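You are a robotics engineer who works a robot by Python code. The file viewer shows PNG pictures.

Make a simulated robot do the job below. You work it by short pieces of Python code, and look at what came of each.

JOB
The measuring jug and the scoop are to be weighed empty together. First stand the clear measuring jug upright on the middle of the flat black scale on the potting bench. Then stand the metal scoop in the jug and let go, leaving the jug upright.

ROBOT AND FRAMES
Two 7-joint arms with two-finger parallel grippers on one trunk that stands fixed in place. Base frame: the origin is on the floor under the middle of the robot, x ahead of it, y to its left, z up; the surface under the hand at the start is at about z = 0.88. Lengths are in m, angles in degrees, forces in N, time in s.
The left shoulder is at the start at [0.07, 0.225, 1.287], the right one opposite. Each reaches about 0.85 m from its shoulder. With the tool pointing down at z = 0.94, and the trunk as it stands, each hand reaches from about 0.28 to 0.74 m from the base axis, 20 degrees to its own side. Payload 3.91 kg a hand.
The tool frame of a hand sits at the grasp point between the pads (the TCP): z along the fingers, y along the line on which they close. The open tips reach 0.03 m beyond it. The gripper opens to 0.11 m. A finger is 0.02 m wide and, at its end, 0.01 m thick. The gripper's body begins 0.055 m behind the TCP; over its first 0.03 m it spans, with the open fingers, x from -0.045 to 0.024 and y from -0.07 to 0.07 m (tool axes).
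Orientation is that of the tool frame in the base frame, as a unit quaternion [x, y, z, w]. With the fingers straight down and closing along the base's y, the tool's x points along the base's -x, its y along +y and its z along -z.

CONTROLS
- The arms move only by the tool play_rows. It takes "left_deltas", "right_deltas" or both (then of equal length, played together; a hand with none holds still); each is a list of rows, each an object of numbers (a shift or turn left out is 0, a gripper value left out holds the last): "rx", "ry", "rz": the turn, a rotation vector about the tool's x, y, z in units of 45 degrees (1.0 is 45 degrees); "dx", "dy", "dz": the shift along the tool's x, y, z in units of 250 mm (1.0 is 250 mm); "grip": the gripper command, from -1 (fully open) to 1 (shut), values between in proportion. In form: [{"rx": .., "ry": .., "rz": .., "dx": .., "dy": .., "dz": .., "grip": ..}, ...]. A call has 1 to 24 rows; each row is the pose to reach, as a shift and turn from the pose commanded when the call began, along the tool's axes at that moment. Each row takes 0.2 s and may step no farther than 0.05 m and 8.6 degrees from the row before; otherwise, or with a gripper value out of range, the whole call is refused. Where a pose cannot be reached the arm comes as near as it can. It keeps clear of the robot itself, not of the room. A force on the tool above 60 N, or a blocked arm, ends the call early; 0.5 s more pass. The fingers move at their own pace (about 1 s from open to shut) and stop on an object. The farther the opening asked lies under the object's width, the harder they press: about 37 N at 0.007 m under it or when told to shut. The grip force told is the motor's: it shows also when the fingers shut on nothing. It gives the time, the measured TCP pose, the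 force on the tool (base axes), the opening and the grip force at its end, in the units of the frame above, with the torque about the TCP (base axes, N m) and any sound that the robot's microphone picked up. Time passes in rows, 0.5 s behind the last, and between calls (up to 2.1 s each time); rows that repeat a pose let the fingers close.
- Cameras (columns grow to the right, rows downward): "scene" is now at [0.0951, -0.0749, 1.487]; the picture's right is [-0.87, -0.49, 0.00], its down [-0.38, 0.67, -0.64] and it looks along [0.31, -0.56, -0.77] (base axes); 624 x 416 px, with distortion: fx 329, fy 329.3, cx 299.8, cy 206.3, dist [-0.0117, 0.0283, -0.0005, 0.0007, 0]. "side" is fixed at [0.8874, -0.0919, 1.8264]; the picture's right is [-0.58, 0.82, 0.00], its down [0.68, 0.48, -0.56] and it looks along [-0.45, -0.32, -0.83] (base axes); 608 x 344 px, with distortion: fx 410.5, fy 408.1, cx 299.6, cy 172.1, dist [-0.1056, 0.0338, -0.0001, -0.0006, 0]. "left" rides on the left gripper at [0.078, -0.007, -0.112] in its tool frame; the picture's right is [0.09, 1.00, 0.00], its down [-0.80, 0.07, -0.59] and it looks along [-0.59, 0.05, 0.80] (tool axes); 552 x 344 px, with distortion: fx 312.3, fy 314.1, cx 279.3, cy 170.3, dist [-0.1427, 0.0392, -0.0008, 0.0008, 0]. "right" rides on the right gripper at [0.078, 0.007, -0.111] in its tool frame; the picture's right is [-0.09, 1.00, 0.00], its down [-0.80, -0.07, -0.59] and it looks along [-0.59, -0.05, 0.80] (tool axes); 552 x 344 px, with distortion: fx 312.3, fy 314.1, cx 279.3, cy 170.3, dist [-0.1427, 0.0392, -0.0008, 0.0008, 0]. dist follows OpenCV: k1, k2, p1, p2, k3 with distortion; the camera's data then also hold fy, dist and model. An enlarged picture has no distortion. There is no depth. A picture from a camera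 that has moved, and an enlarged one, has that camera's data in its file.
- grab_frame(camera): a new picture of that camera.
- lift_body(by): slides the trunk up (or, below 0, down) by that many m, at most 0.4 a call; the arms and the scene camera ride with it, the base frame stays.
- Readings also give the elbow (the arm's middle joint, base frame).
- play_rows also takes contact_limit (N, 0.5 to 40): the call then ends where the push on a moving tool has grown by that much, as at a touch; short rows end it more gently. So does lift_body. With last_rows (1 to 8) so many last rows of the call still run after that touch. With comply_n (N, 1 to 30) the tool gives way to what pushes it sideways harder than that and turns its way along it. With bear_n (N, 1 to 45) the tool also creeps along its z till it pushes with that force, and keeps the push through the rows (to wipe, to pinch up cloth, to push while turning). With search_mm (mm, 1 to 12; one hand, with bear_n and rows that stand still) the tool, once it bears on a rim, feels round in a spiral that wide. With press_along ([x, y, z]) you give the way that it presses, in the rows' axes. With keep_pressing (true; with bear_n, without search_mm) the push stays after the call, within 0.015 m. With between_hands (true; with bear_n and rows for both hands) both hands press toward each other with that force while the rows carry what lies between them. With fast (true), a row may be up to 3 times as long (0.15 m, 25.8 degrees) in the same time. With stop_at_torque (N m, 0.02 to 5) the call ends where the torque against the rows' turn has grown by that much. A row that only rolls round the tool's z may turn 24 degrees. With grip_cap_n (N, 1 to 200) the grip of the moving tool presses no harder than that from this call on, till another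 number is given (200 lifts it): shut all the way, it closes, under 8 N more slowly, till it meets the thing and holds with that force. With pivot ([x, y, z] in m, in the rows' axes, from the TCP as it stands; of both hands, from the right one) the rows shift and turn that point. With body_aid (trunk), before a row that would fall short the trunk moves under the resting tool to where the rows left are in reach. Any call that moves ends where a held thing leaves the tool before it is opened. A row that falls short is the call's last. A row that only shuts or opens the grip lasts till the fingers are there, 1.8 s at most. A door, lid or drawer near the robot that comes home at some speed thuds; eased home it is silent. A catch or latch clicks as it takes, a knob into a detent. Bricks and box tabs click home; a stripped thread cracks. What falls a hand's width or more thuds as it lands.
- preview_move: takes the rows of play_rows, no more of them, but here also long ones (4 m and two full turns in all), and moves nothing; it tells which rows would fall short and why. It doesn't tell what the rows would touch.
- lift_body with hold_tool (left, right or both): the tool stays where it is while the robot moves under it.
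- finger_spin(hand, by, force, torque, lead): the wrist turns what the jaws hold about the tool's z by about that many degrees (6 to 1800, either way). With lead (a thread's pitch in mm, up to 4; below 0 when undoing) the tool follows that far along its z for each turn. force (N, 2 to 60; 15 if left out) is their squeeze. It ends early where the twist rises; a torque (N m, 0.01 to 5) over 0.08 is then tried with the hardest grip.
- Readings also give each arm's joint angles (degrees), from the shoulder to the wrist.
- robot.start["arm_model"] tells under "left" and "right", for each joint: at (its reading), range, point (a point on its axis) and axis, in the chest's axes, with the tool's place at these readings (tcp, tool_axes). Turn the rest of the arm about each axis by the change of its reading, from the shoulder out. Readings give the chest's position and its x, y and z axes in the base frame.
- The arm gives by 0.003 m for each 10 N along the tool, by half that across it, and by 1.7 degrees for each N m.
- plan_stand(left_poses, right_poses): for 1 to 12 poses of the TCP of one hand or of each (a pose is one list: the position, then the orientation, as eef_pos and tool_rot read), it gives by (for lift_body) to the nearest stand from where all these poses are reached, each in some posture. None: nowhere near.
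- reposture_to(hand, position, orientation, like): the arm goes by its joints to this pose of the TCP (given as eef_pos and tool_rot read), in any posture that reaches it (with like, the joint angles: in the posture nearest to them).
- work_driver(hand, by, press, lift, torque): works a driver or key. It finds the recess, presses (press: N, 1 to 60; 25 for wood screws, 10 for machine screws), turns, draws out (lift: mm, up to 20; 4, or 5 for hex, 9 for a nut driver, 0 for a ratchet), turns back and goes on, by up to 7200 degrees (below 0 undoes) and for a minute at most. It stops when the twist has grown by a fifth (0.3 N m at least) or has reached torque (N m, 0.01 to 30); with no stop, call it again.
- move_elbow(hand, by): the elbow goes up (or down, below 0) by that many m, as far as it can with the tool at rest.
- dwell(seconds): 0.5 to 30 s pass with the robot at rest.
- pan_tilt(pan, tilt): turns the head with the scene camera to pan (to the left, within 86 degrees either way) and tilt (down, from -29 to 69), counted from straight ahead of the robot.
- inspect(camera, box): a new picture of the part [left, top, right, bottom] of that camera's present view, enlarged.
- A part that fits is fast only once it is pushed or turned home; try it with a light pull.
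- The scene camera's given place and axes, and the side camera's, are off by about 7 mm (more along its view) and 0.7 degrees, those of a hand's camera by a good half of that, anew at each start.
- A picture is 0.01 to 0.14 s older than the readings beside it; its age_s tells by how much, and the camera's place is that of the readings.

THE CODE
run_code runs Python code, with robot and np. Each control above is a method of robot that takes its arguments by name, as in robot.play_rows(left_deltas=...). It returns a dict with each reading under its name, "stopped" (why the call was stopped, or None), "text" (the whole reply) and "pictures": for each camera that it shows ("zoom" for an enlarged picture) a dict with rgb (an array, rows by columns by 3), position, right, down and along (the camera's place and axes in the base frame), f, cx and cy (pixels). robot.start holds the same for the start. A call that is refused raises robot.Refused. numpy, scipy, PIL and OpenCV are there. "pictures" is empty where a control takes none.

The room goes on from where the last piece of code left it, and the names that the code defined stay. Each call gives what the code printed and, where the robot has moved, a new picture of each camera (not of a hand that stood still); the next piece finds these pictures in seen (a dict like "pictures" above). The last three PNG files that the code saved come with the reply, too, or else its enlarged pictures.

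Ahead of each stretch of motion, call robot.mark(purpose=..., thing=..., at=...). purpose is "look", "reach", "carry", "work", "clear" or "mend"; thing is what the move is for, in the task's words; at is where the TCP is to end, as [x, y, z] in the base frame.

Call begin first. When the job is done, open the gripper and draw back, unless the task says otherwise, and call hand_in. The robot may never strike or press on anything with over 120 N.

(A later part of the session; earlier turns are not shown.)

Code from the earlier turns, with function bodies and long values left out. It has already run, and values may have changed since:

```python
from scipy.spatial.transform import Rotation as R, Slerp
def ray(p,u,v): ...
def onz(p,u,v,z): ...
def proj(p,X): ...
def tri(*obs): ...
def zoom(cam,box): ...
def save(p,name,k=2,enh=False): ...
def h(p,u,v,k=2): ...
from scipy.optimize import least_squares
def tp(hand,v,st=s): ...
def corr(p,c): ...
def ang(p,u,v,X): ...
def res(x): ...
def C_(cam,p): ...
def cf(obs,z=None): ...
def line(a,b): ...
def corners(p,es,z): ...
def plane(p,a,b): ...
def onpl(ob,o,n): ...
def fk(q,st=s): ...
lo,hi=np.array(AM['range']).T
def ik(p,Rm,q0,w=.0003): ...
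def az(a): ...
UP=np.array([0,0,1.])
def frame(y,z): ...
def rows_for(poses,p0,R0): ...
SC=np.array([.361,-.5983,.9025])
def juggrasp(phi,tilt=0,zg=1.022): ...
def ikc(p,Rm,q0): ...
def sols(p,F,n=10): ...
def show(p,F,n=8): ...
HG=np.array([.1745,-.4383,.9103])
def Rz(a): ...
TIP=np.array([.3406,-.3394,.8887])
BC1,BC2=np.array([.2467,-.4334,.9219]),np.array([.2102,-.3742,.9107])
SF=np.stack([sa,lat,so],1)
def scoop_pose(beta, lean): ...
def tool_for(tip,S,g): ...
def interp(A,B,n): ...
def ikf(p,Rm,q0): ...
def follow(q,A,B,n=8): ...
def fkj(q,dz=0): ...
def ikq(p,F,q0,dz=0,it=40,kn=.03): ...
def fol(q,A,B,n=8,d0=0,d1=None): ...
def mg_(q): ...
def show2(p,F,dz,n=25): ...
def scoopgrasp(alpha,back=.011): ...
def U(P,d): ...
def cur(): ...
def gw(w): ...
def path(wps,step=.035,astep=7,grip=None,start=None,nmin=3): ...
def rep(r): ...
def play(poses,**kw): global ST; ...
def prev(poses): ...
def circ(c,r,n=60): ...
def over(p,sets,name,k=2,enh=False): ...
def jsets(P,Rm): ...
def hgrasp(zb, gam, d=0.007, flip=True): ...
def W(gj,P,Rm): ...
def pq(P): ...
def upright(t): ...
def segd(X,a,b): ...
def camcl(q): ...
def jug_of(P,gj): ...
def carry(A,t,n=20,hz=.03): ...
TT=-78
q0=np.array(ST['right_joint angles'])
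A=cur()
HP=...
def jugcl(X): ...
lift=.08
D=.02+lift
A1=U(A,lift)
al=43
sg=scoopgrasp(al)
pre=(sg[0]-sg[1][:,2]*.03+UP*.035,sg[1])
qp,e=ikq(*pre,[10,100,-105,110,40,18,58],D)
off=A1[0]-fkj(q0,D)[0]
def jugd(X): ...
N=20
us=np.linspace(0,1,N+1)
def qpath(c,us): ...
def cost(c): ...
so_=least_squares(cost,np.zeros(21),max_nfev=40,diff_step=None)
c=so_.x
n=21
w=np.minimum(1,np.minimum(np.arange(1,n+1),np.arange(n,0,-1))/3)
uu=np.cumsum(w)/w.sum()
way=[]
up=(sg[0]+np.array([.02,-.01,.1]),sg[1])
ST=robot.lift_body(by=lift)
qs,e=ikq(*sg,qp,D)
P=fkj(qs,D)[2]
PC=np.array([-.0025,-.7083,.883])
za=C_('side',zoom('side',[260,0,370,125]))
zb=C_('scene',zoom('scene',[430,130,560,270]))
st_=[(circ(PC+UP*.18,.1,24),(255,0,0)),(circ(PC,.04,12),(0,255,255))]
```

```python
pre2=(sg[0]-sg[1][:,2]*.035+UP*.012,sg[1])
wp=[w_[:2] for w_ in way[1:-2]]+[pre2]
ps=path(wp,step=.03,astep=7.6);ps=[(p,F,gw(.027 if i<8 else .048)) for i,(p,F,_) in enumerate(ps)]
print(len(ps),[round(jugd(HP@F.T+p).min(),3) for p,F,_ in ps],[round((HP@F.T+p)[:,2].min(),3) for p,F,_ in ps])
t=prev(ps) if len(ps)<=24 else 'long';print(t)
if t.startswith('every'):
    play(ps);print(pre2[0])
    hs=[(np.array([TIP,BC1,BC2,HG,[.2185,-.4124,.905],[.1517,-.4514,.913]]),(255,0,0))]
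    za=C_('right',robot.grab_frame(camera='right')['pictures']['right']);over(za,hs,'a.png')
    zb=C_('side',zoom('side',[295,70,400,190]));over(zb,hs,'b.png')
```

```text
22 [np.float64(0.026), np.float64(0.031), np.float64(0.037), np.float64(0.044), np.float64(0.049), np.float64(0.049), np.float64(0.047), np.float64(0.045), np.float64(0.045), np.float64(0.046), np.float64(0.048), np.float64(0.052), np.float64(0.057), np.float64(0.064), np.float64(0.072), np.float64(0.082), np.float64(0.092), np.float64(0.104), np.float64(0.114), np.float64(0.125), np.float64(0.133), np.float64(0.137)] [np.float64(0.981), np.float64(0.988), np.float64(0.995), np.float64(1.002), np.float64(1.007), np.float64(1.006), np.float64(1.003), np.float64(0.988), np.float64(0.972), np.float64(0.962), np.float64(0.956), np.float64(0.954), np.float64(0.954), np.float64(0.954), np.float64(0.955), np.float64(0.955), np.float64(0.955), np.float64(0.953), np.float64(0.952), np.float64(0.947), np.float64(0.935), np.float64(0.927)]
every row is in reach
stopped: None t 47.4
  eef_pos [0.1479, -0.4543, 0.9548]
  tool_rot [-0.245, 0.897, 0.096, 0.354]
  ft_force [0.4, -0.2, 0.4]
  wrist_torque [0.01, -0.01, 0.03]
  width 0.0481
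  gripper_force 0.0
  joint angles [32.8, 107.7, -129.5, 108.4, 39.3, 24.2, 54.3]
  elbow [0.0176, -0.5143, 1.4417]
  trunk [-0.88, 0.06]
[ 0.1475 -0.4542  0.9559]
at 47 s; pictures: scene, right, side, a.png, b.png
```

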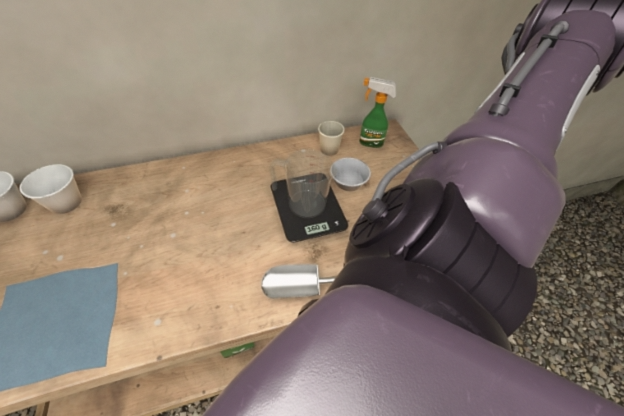

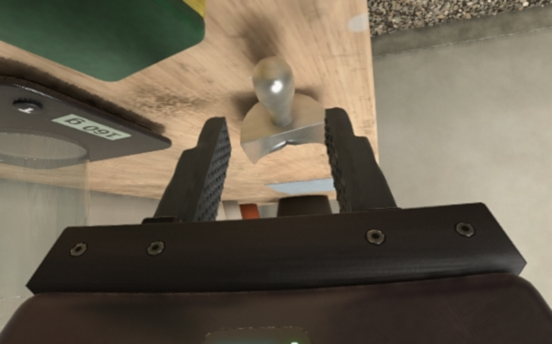

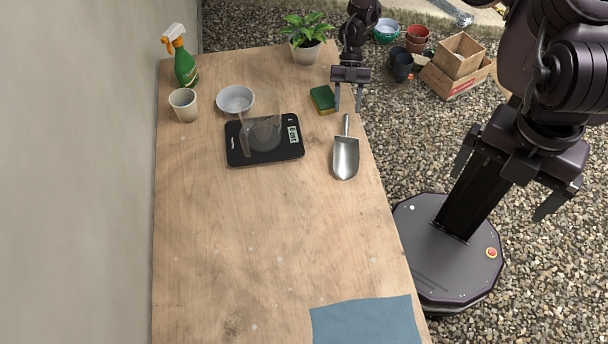

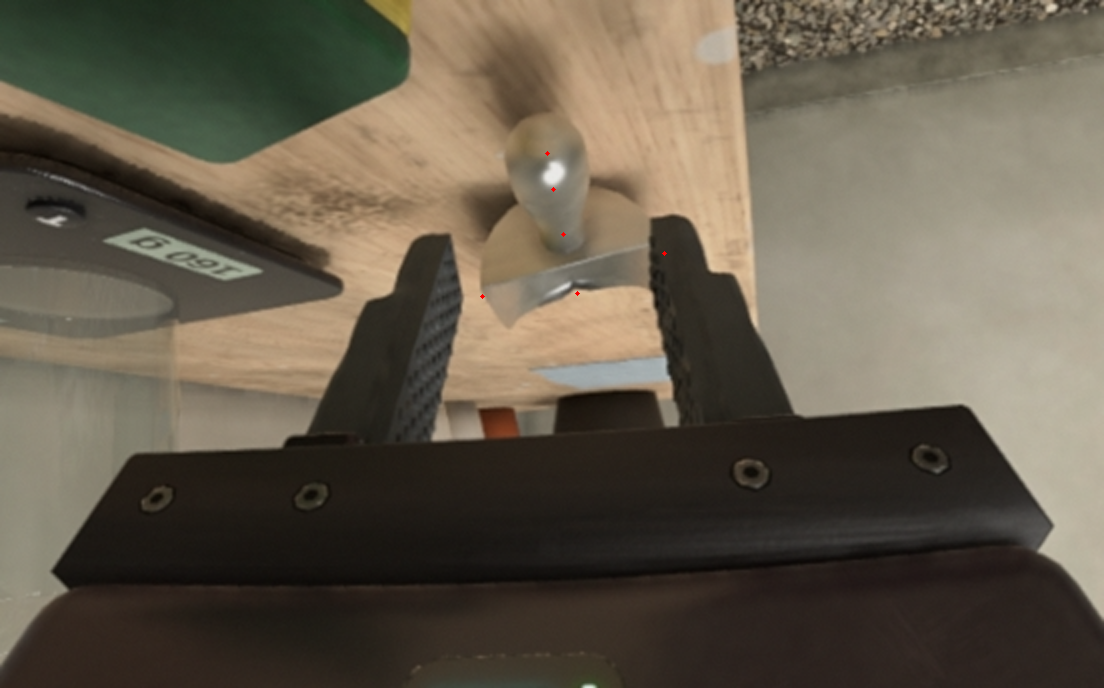

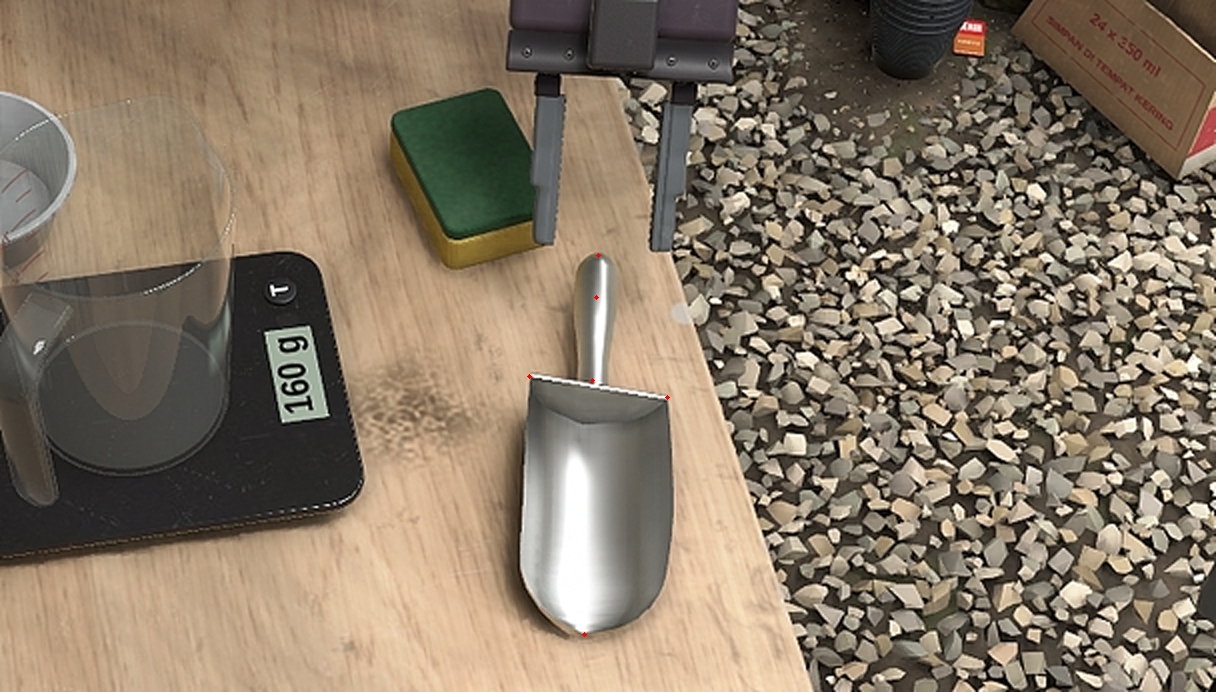

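```python
sg=scoopgrasp(al,back=.010)
ps=path([sg],step=.014,grip=gw(.044));t=prev(ps);print(t,(HP@sg[1].T+sg[0])[:,2].min())
if t.startswith('every'):
    r=play(ps)
    if r['stopped'] is None and np.linalg.norm(cur()[0]-sg[0])<.004 and np.linalg.norm(r['right_ft_force'])<3:
        play([(*cur(),1.0)])
    print(sg[0])
    za=C_('right',robot.grab_frame(camera='right')['pictures']['right']);over(za,hs,'a.png')
    zb=C_('side',zoom('side',[295,70,400,190]));over(zb,hs,'b.png')
```

```text
every row is in reach 0.8888529423669916
stopped: None t 49.0
  eef_pos [0.1693, -0.4414, 0.9181]
  tool_rot [-0.246, 0.897, 0.097, 0.354]
  ft_force [0.2, -0.1, -0.1]
  wrist_torque [0.03, 0.0, -0.03]
  width 0.0442
  gripper_force 0.0
  joint angles [30.4, 98.2, -128.0, 103.7, 42.9, 18.6, 57.4]
  elbow [0.0464, -0.5213, 1.4044]
  trunk [-0.88, 0.06]
stopped: None t 50.1
  eef_pos [0.1686, -0.4434, 0.9187]
  tool_rot [-0.245, 0.897, 0.094, 0.355]
  ft_force [0.3, -0.1, 0.0]
  wrist_torque [0.01, -0.02, -0.05]
  width 0.0215
  gripper_force 37.5
  joint angles [30.3, 98.2, -128.1, 103.9, 43.2, 18.3, 57.2]
  elbow [0.0464, -0.5213, 1.4044]
  trunk [-0.88, 0.06]
[ 0.1686 -0.4418  0.9176]
at 50 s; pictures: scene, right, side, a.png, b.png
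```

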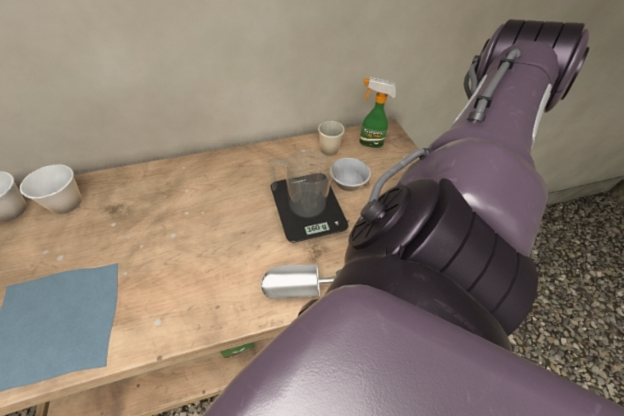

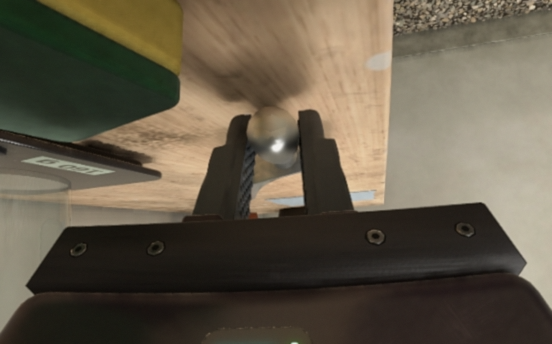

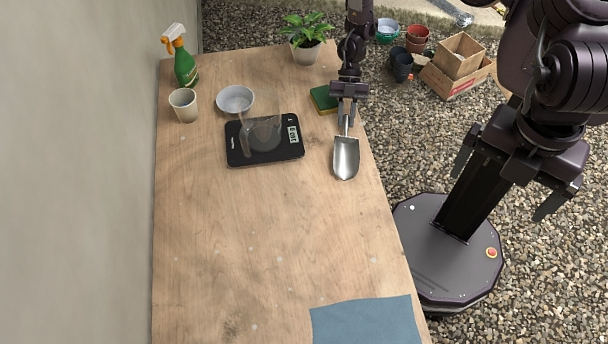

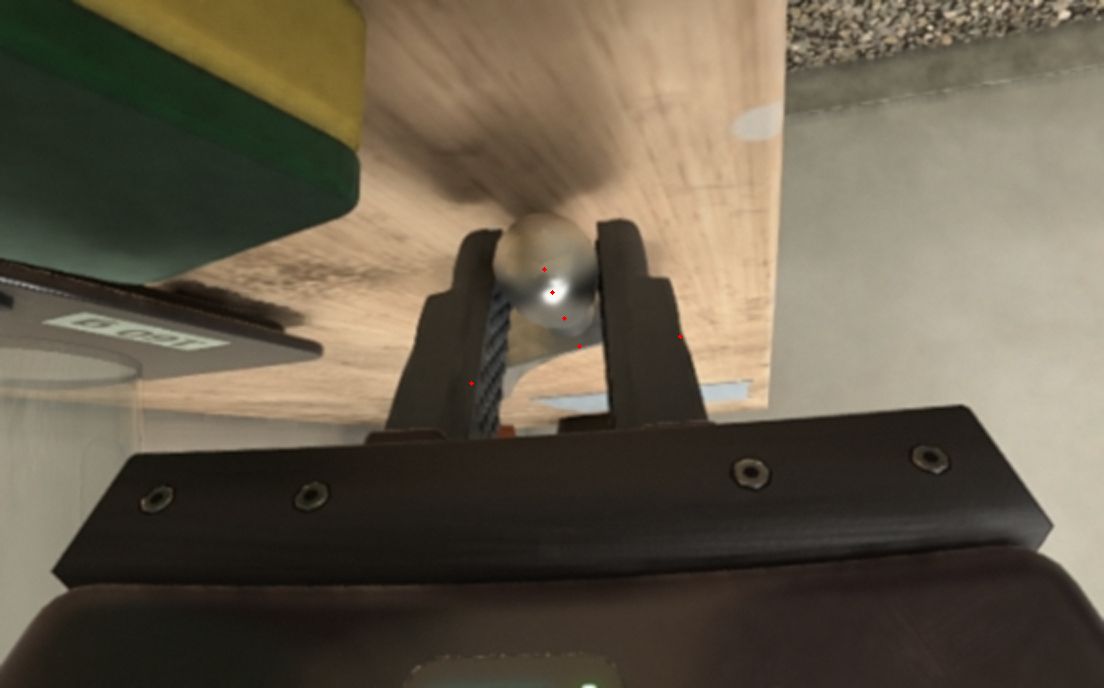

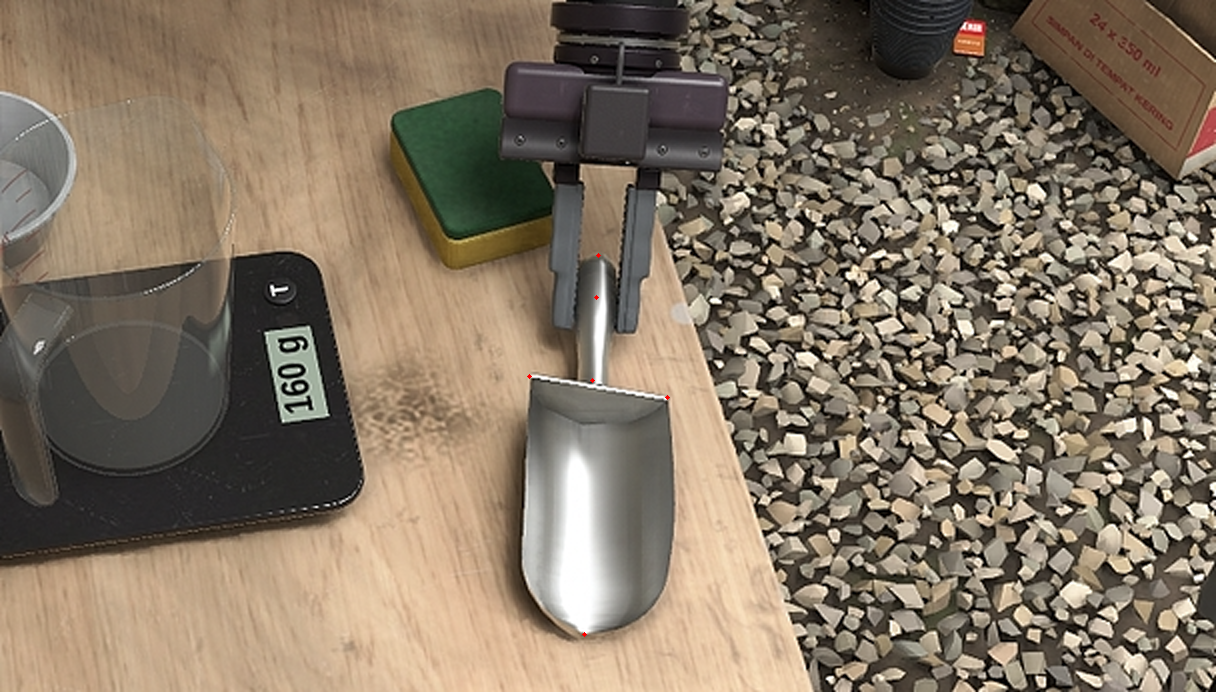

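```python
SG=(np.array([.169,-.4422,.9183]),sg[1])
# scoop points in its own frame
SP=[[0,0,0],[-.219,-.0045,.032],[-.17,-.004,.025]]
for s_,w_,o_ in [(-.128,.0355,.032),(-.09,.0355,.032),(-.05,.0355,.031),(-.025,.033,.022),(-.008,.024,.008)]:
    y_=s_*.023;SP+=[[s_,y_-w_,o_],[s_,y_+w_,o_],[s_,y_,-.003],[s_,y_-.024,.006],[s_,y_+.024,.006]]
SP=np.array(SP);SPT=((SP@SF.T+TIP)-SG[0])@SG[1]
BE=108
fin=tool_for(SC+UP*.004,scoop_pose(BE,8),SG)
up=(cur()[0]+np.array([.012,0,.05]),cur()[1])
ps=path([up],step=.013,grip=1.0);t=prev(ps);print(t)
if t.startswith('every'):
    robot.mark(purpose='carry',thing='metal scoop',at=fin[0].tolist())
    play(ps)
    def ssets(): return [(SPT@cur()[1].T+cur()[0],(255,0,0))]
    za=C_('scene',zoom('scene',[240,235,360,315]));over(za,ssets(),'a.png')
    zb=C_('side',zoom('side',[295,70,400,190]));over(zb,ssets(),'b.png')
```

```text
every row is in reach
stopped: None t 51.9
  eef_pos [0.1794, -0.4433, 0.9686]
  tool_rot [-0.245, 0.898, 0.094, 0.354]
  ft_force [1.1, -0.2, -1.6]
  wrist_torque [0.0, 0.11, 0.05]
  width 0.0215
  gripper_force 37.1
  joint angles [28.7, 110.1, -119.8, 113.4, 33.6, 21.0, 54.3]
  elbow [0.019, -0.5116, 1.4551]
  trunk [-0.88, 0.06]
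at 52 s; pictures: scene, right, side, a.png, b.png
```

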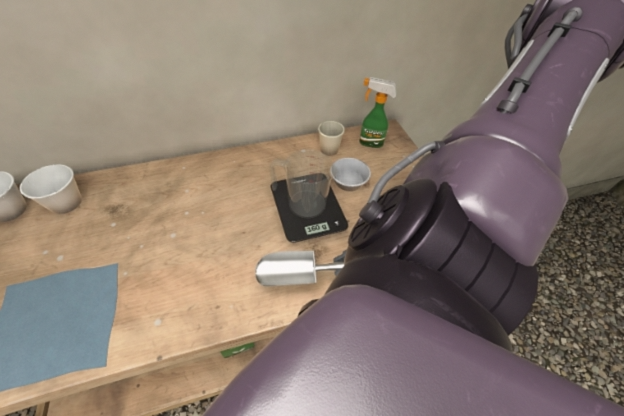

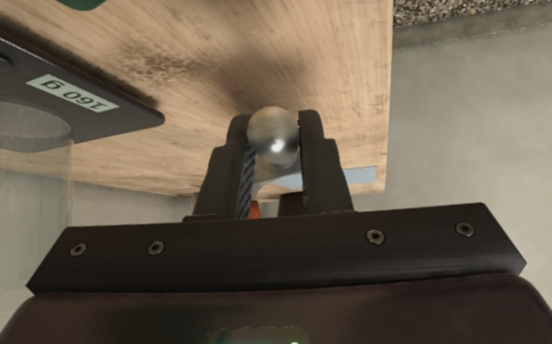

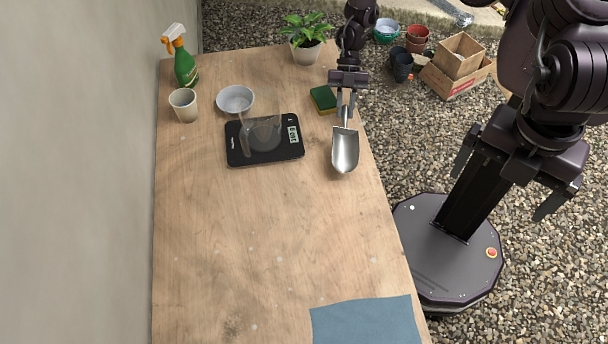

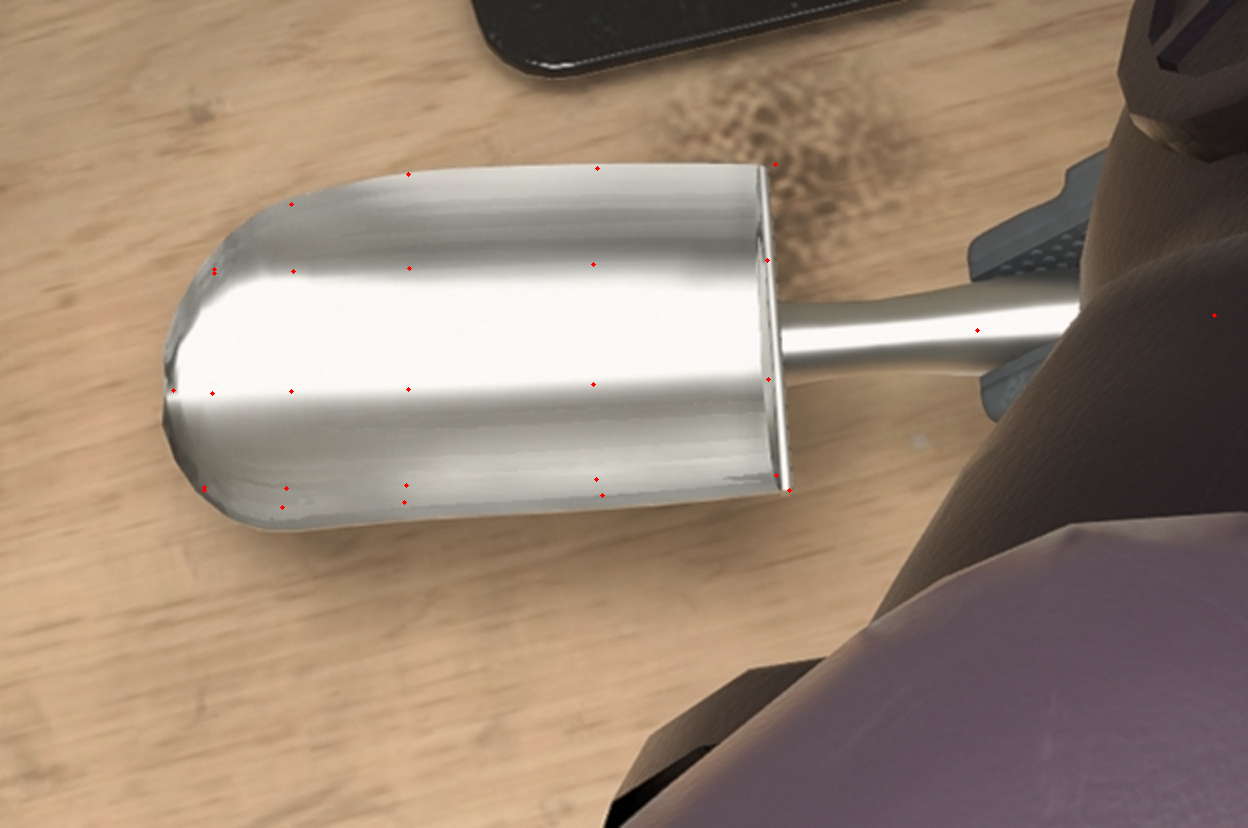

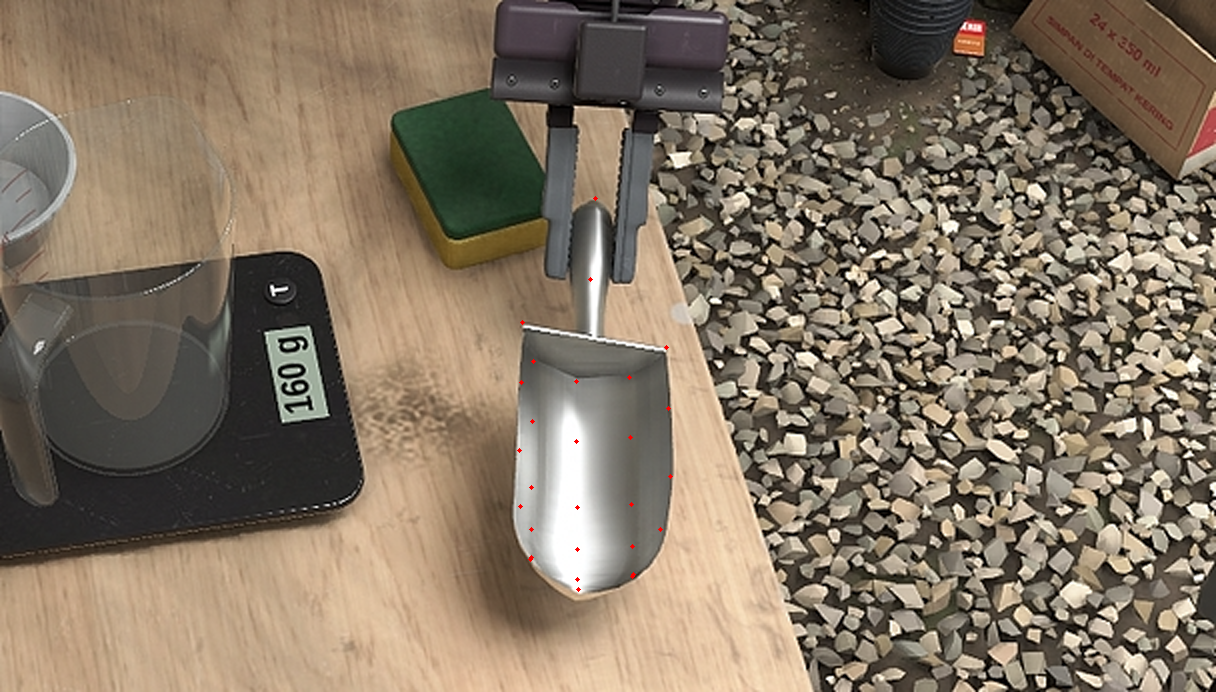

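```python
q0=np.array(ST['right_joint angles']);off=cur()[0]-fkj(q0,D)[0];A=cur()
ALL=np.vstack([HP,SPT])
def plan_to(ab,seed):
    global qp
    qp,e=ikq(*ab,seed,D)
    def cost(c):
        Q=qpath(c,us);r=[np.diff(Q,axis=0).ravel()*.03];Ps=[]
        for u,q in zip(us,Q):
            p,F,P,_=fkj(q,D);p=p+off*(1-u);X=ALL@F.T+p;Ps.append(np.r_[p,X[len(HP)]])
            r.append(np.maximum(min(.05,.025+(1-u)*.15)-jugd(X),0)*150);r.append(np.maximum(min(.98,.93+u*.3)-X[:,2],0)*100);r.append(np.maximum(12-np.minimum(q-lo,hi-q),0)*.15)
        r.append(np.diff(Ps,axis=0).ravel()*25)
        return np.concatenate(r)
    c=least_squares(cost,np.zeros(21),max_nfev=30).x;out=[]
    uu=np.linspace(0,1,13)[1:-1]
    for u,q in zip(uu,qpath(c,uu)):
        p,F,P,_=fkj(q,D);out.append((p+off*(1-u),R.from_matrix(F).as_matrix()))
    return out+[ab],qp
plans={}
for be in (100,108,116,124):
    ab=tool_for(SC+UP*.172-az(be)*.016,scoop_pose(be,0),SG);fin=tool_for(SC+UP*.004-az(be)*.01,scoop_pose(be,9),SG);out=(fin[0]-fin[1][:,2]*.05+UP*.02,fin[1])
    wp,qe=plan_to(ab,[-5,138,-14,124,-72,-14,30])
    ps=path(wp,step=.025,astep=6,grip=1.0);plans[be]=ps
    qq,j=fol(qe,ab,fin,8,D)
    print(be,len(ps),np.round(qe),np.round(qq),j,'jug',round(min(jugd(ALL@F.T+p).min() for p,F,_ in ps),3),'z',round(min((ALL@F.T+p)[:,2].min() for p,F,_ in ps),3))
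    print('  ',prev(ps[:24]),'|',prev(ps[::-2][::-1]+interp(ab,fin,5)+[out]))
print(np.round([p for p,F,_ in plans[108]],3))
```

```text
100 26 [-10. 139.  -9. 117. -76.  -8.  33.] [-57. 142.   6. 113. -76. -26.  67.] (0.0, 5, 7) jug 0.028 z 0.938
   every row is in reach | every row is in reach
108 26 [ -2. 138. -14. 121. -71. -12.  25.] [-53. 136.   4. 118. -75. -37.  62.] (0.0, 9, 8) jug 0.028 z 0.939
   every row is in reach | every row is in reach
116 25 [  7. 137. -21. 125. -65. -16.  15.] [-46. 125.   0. 122. -73. -51.  50.] (0.0, 11, 10) jug 0.028 z 0.939
   every row is in reach | every row is in reach
124 26 [ 15. 139. -30. 128. -55. -18.   4.] [-10. 109. -30. 127. -55. -64.  12.] (0.0, 11, 6) jug 0.028 z 0.939
   every row is in reach | every row is in reach
[[ 0.184 -0.447  0.976]
 [ 0.192 -0.455  0.992]
 [ 0.203 -0.464  1.012]
 [ 0.213 -0.473  1.032]
 [ 0.223 -0.482  1.052]
 [ 0.234 -0.491  1.071]
 [ 0.246 -0.498  1.091]
 [ 0.258 -0.505  1.11 ]
 [ 0.269 -0.511  1.131]
 [ 0.278 -0.517  1.153]
 [ 0.286 -0.523  1.175]
 [ 0.293 -0.528  1.198]
 [ 0.3   -0.533  1.22 ]
 [ 0.306 -0.538  1.242]
 [ 0.311 -0.542  1.256]
 [ 0.316 -0.547  1.267]
 [ 0.321 -0.551  1.273]
 [ 0.325 -0.555  1.276]
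 [ 0.33  -0.56   1.279]
 [ 0.335 -0.563  1.28 ]
 [ 0.34  -0.567  1.281]
 [ 0.345 -0.57   1.28 ]
 [ 0.35  -0.573  1.279]
 [ 0.356 -0.575  1.276]
 [ 0.359 -0.577  1.274]
 [ 0.361 -0.577  1.273]]
at 52 s; pictures: scene, side
```

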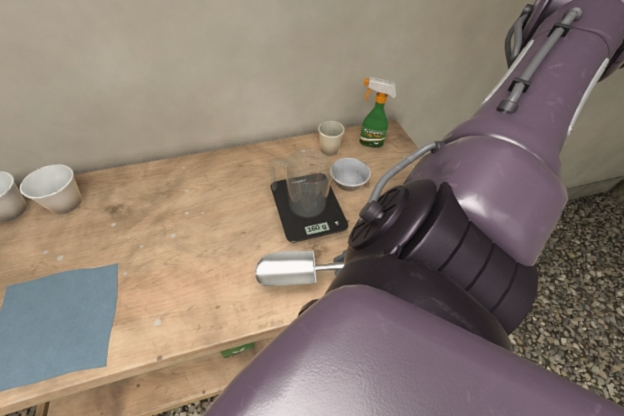

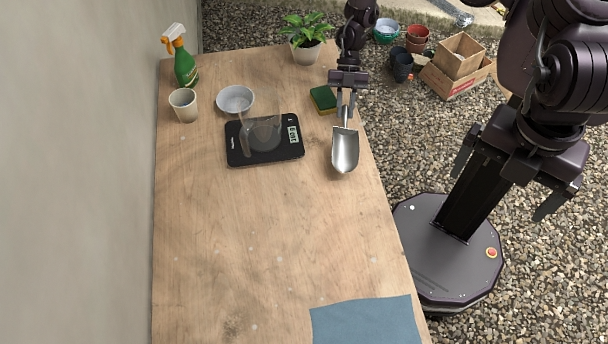

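```python
BE=109
ab=tool_for(SC+UP*.172-az(BE)*.016,scoop_pose(BE,0),SG);fin=tool_for(SC+UP*.004-az(BE)*.01,scoop_pose(BE,9),SG)
wp,qe=plan_to(ab,[-5,138,-14,124,-72,-14,30]);ps=path(wp,step=.028,astep=6.6,grip=1.0)
t=prev(ps);print(len(ps),t)
if t.startswith('every'):
    robot.mark(purpose='carry',thing='metal scoop',at=fin[0].tolist())
    play(ps);print(ab[0])
    js=jsets(SC,upright(TT))
    za=C_('scene',zoom('scene',[230,70,390,245]));over(za,ssets()+js,'a.png')
    zb=C_('side',zoom('side',[200,20,330,170]));over(zb,ssets()+js,'b.png')
    zc=C_('right',robot.grab_frame(camera='right')['pictures']['right']);over(zc,ssets()+js,'c.png')
```

```text
24 every row is in reach
stopped: None t 57.7
  eef_pos [0.3615, -0.5781, 1.2719]
  tool_rot [0.697, -0.586, 0.316, 0.265]
  ft_force [0.2, 0.2, -0.2]
  wrist_torque [0.06, 0.02, 0.02]
  width 0.0215
  gripper_force 36.5
  joint angles [0.7, 137.4, -15.4, 122.6, -71.2, -12.8, 23.7]
  elbow [0.0868, -0.4312, 1.6045]
  trunk [-0.88, 0.06]
[ 0.3604 -0.5773  1.2734]
at 58 s; pictures: scene, right, side, a.png, b.png, c.png
```

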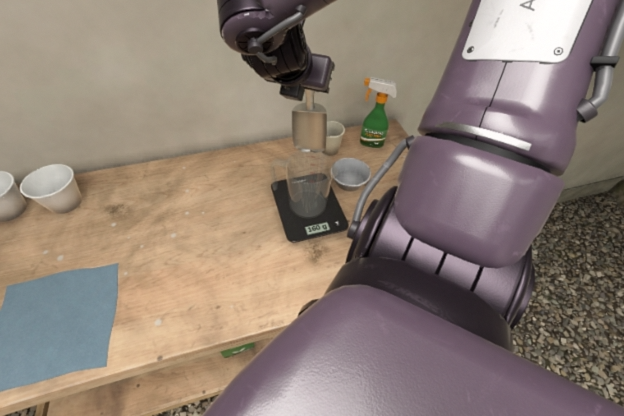

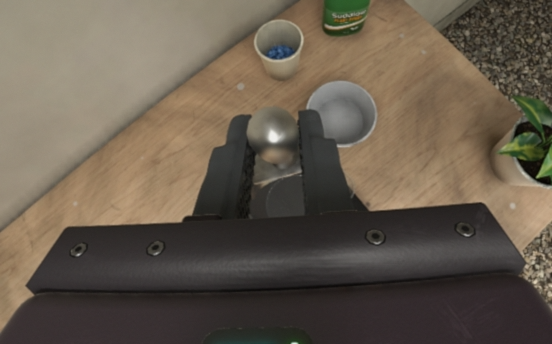

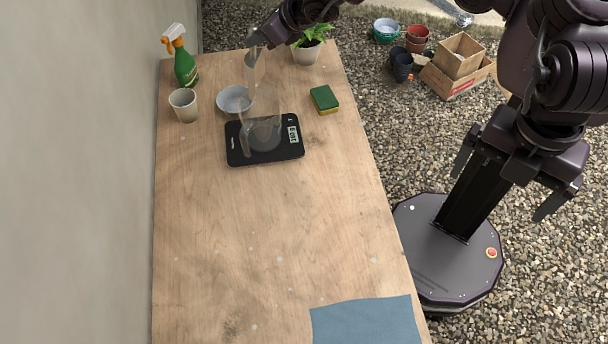

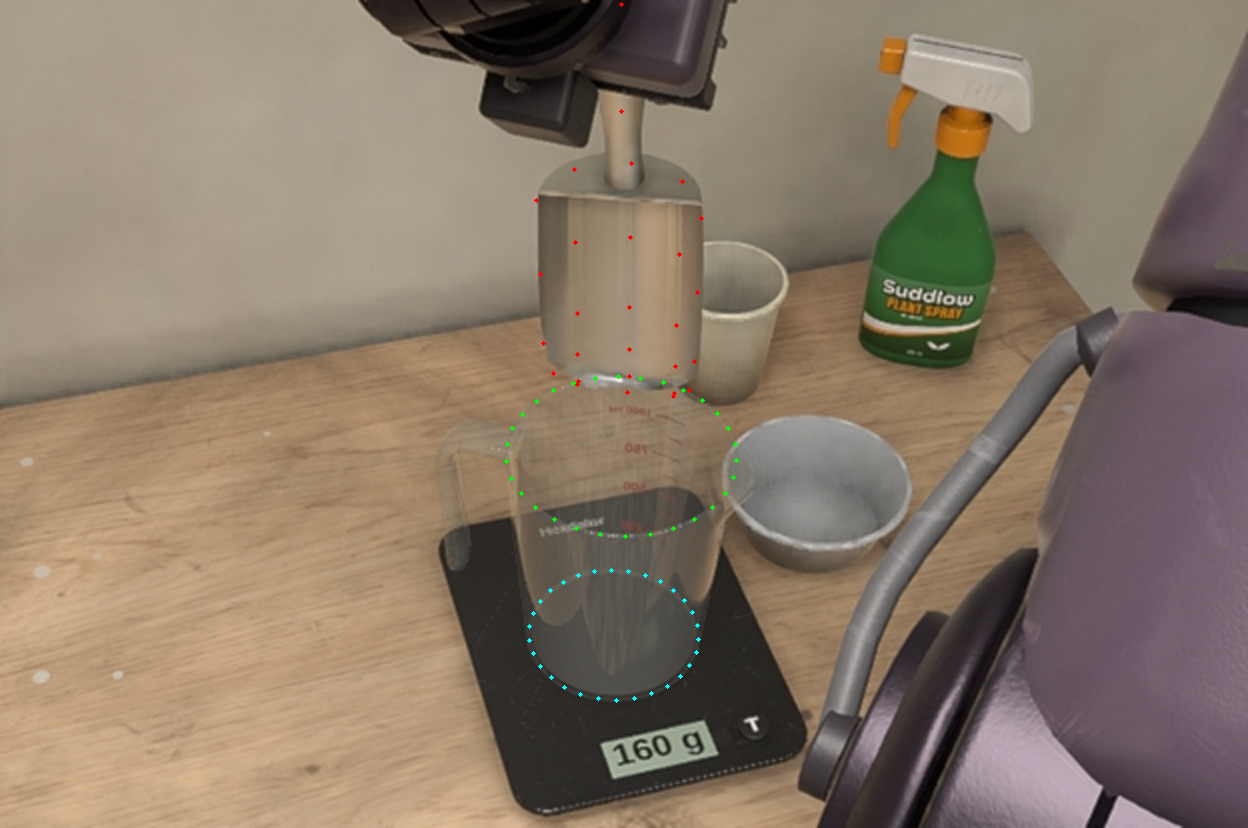

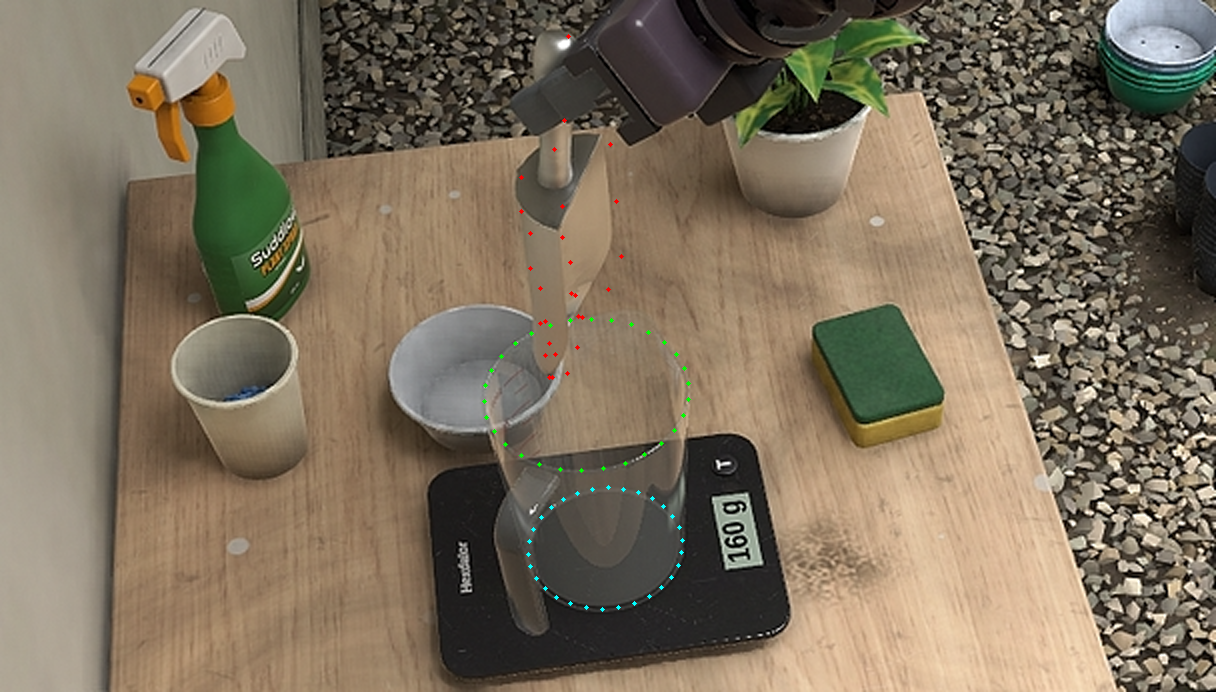

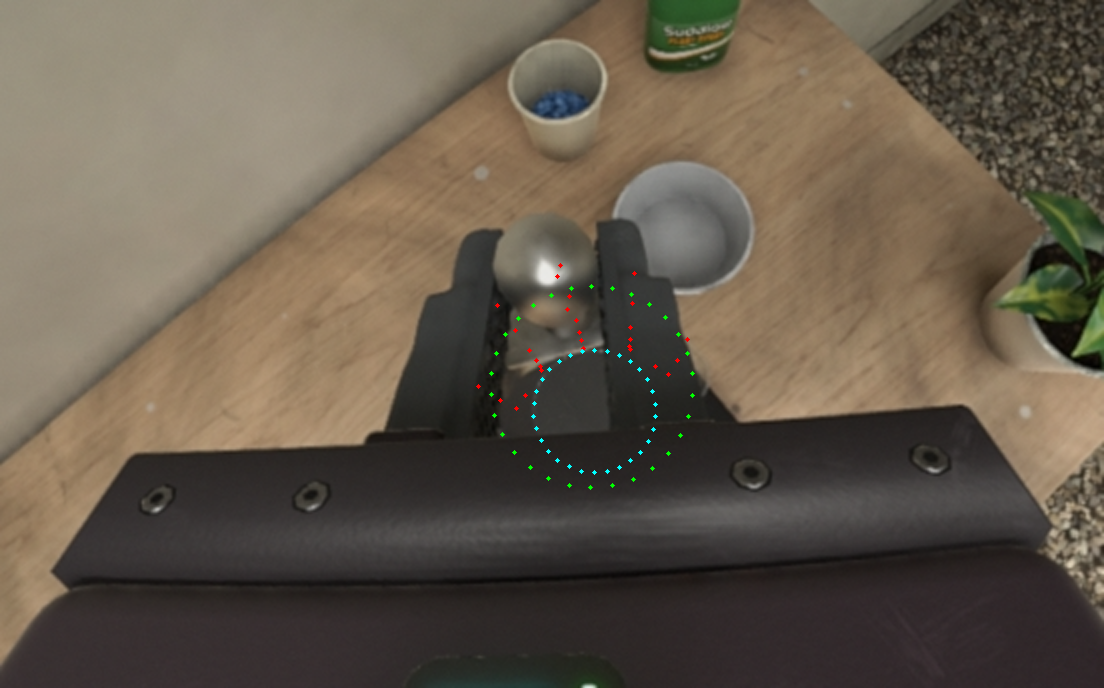

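```python
ya=C_('scene',zoom('scene',[275,88,345,162]));yb=C_('side',zoom('side',[230,40,280,108]));save(ya,'a.png');save(yb,'b.png')
B=np.stack([az(BE),az(BE+90),UP],1)
for a,b in [((539,194),(559,229)),((702,203),(601,134))]:
    X,e=tri(h(za,*a),h(zb,*b));print(B.T@(X-SC),e)
X=SPT@cur()[1].T+cur()[0];print((X[[0,3,4]]-SC)@B)
```

```text
[ 0.0137 -0.0379  0.3012] [0.0007, 0.0007]
[0.0111 0.0317 0.3037] [0.0004, 0.0004]
[[-0.016  -0.0001  0.1704]
 [ 0.0153 -0.039   0.2984]
 [ 0.0153  0.032   0.2986]]
at 58 s; pictures: a.png, b.png
```

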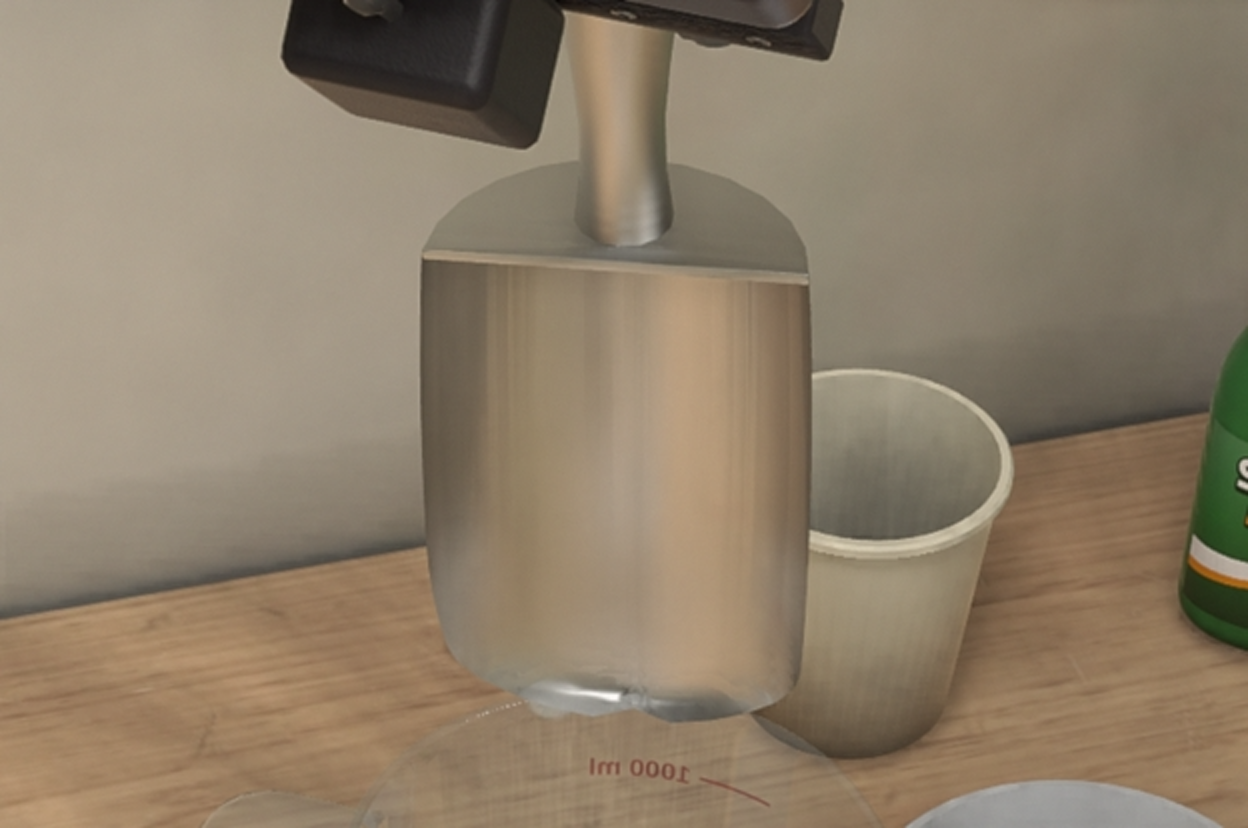

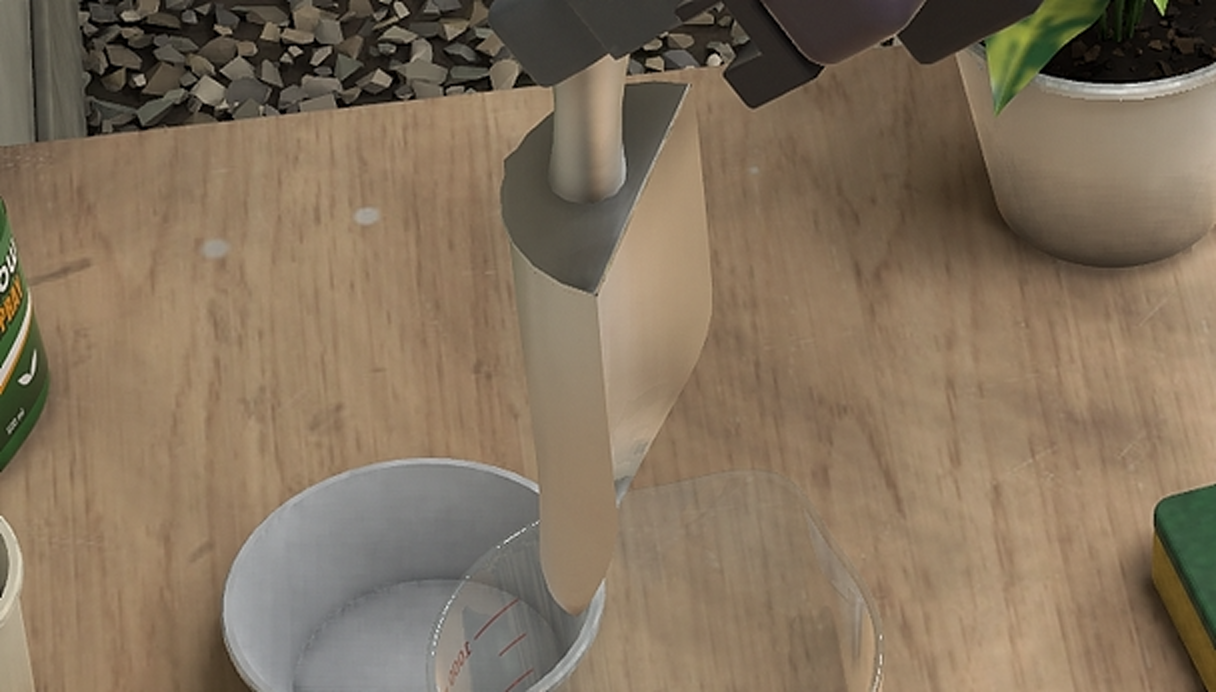

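```python
def sp(z,b,lean): return tool_for(SC+UP*z+az(BE)*b+az(BE+90)*.003,scoop_pose(BE-1,lean),SG)
near=sp(.016,-.006,6);fin=sp(-.005,-.005,6)
ps=path([sp(.09,-.012,3),near],step=.025,grip=1.0);ps2=[(p,F,1.0) for p,F in interp(near,fin,11)]
def wallgap(p,F):
    X=SPT@F.T+p-SC;X=X[X[:,2]<.146]
    return round(float(np.min(.0475+X[:,2]*.068-np.linalg.norm(X[:,:2],axis=1))),4) if len(X) else None
print([wallgap(p,F) for p,F,_ in ps+ps2])
t=prev(ps+ps2);print(t)
if t.startswith('every'):
    r=play(ps)
    if r['stopped'] is None and np.linalg.norm(cur()[0]-near[0])<.004 and np.linalg.norm(np.array(r['right_ft_force'])+UP*1.2)<2.5:
        play(ps2,contact_limit=2.5)
    print((SPT[[0,3,4]]@cur()[1].T+cur()[0]-SC)@B)
    za=C_('scene',zoom('scene',[250,110,370,245]));over(za,js,'a.png')
    zb=C_('side',zoom('side',[210,60,320,170]));over(zb,js,'b.png')
```

```text
[None, 0.0423, 0.0295, 0.0195, 0.0125, 0.0096, 0.0067, 0.0048, 0.0039, 0.0037, 0.0035, 0.0033, 0.0031, 0.0029, 0.0027, 0.0025, 0.0023, 0.0021, 0.0019, 0.0017]
every row is in reach
stopped: None t 60.0
  eef_pos [0.3492, -0.5485, 1.1142]
  tool_rot [0.671, -0.582, 0.356, 0.289]
  ft_force [-0.1, 0.3, -1.5]
  wrist_torque [0.03, 0.02, 0.0]
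  width 0.0215
  gripper_force 37.4
  joint angles [-41.7, 131.8, -1.3, 121.6, -73.1, -36.0, 54.0]
  elbow [0.2165, -0.4488, 1.5197]
  trunk [-0.88, 0.06]
stopped: stopped in row 10 (right hand): the force on the tool changed by as much as was asked; the commanded pose now lies on the row's line, as far along as the tool got t 62.5
  eef_pos [0.3476, -0.5494, 1.0967]
  tool_rot [0.67, -0.579, 0.359, 0.294]
  ft_force [-1.1, 1.0, -0.3]
  wrist_torque [0.03, 0.0, 0.01]
  width 0.0215
  gripper_force 37.3
  joint angles [-47.6, 132.3, 1.0, 119.7, -73.1, -37.6, 56.6]
  elbow [0.2341, -0.4457, 1.5077]
  trunk [-0.88, 0.06]
[[-0.0072  0.0042  0.0006]
 [ 0.0382 -0.0352  0.1242]
 [ 0.0394  0.0358  0.1242]]
at 63 s; pictures: scene, right, side, a.png, b.png
```

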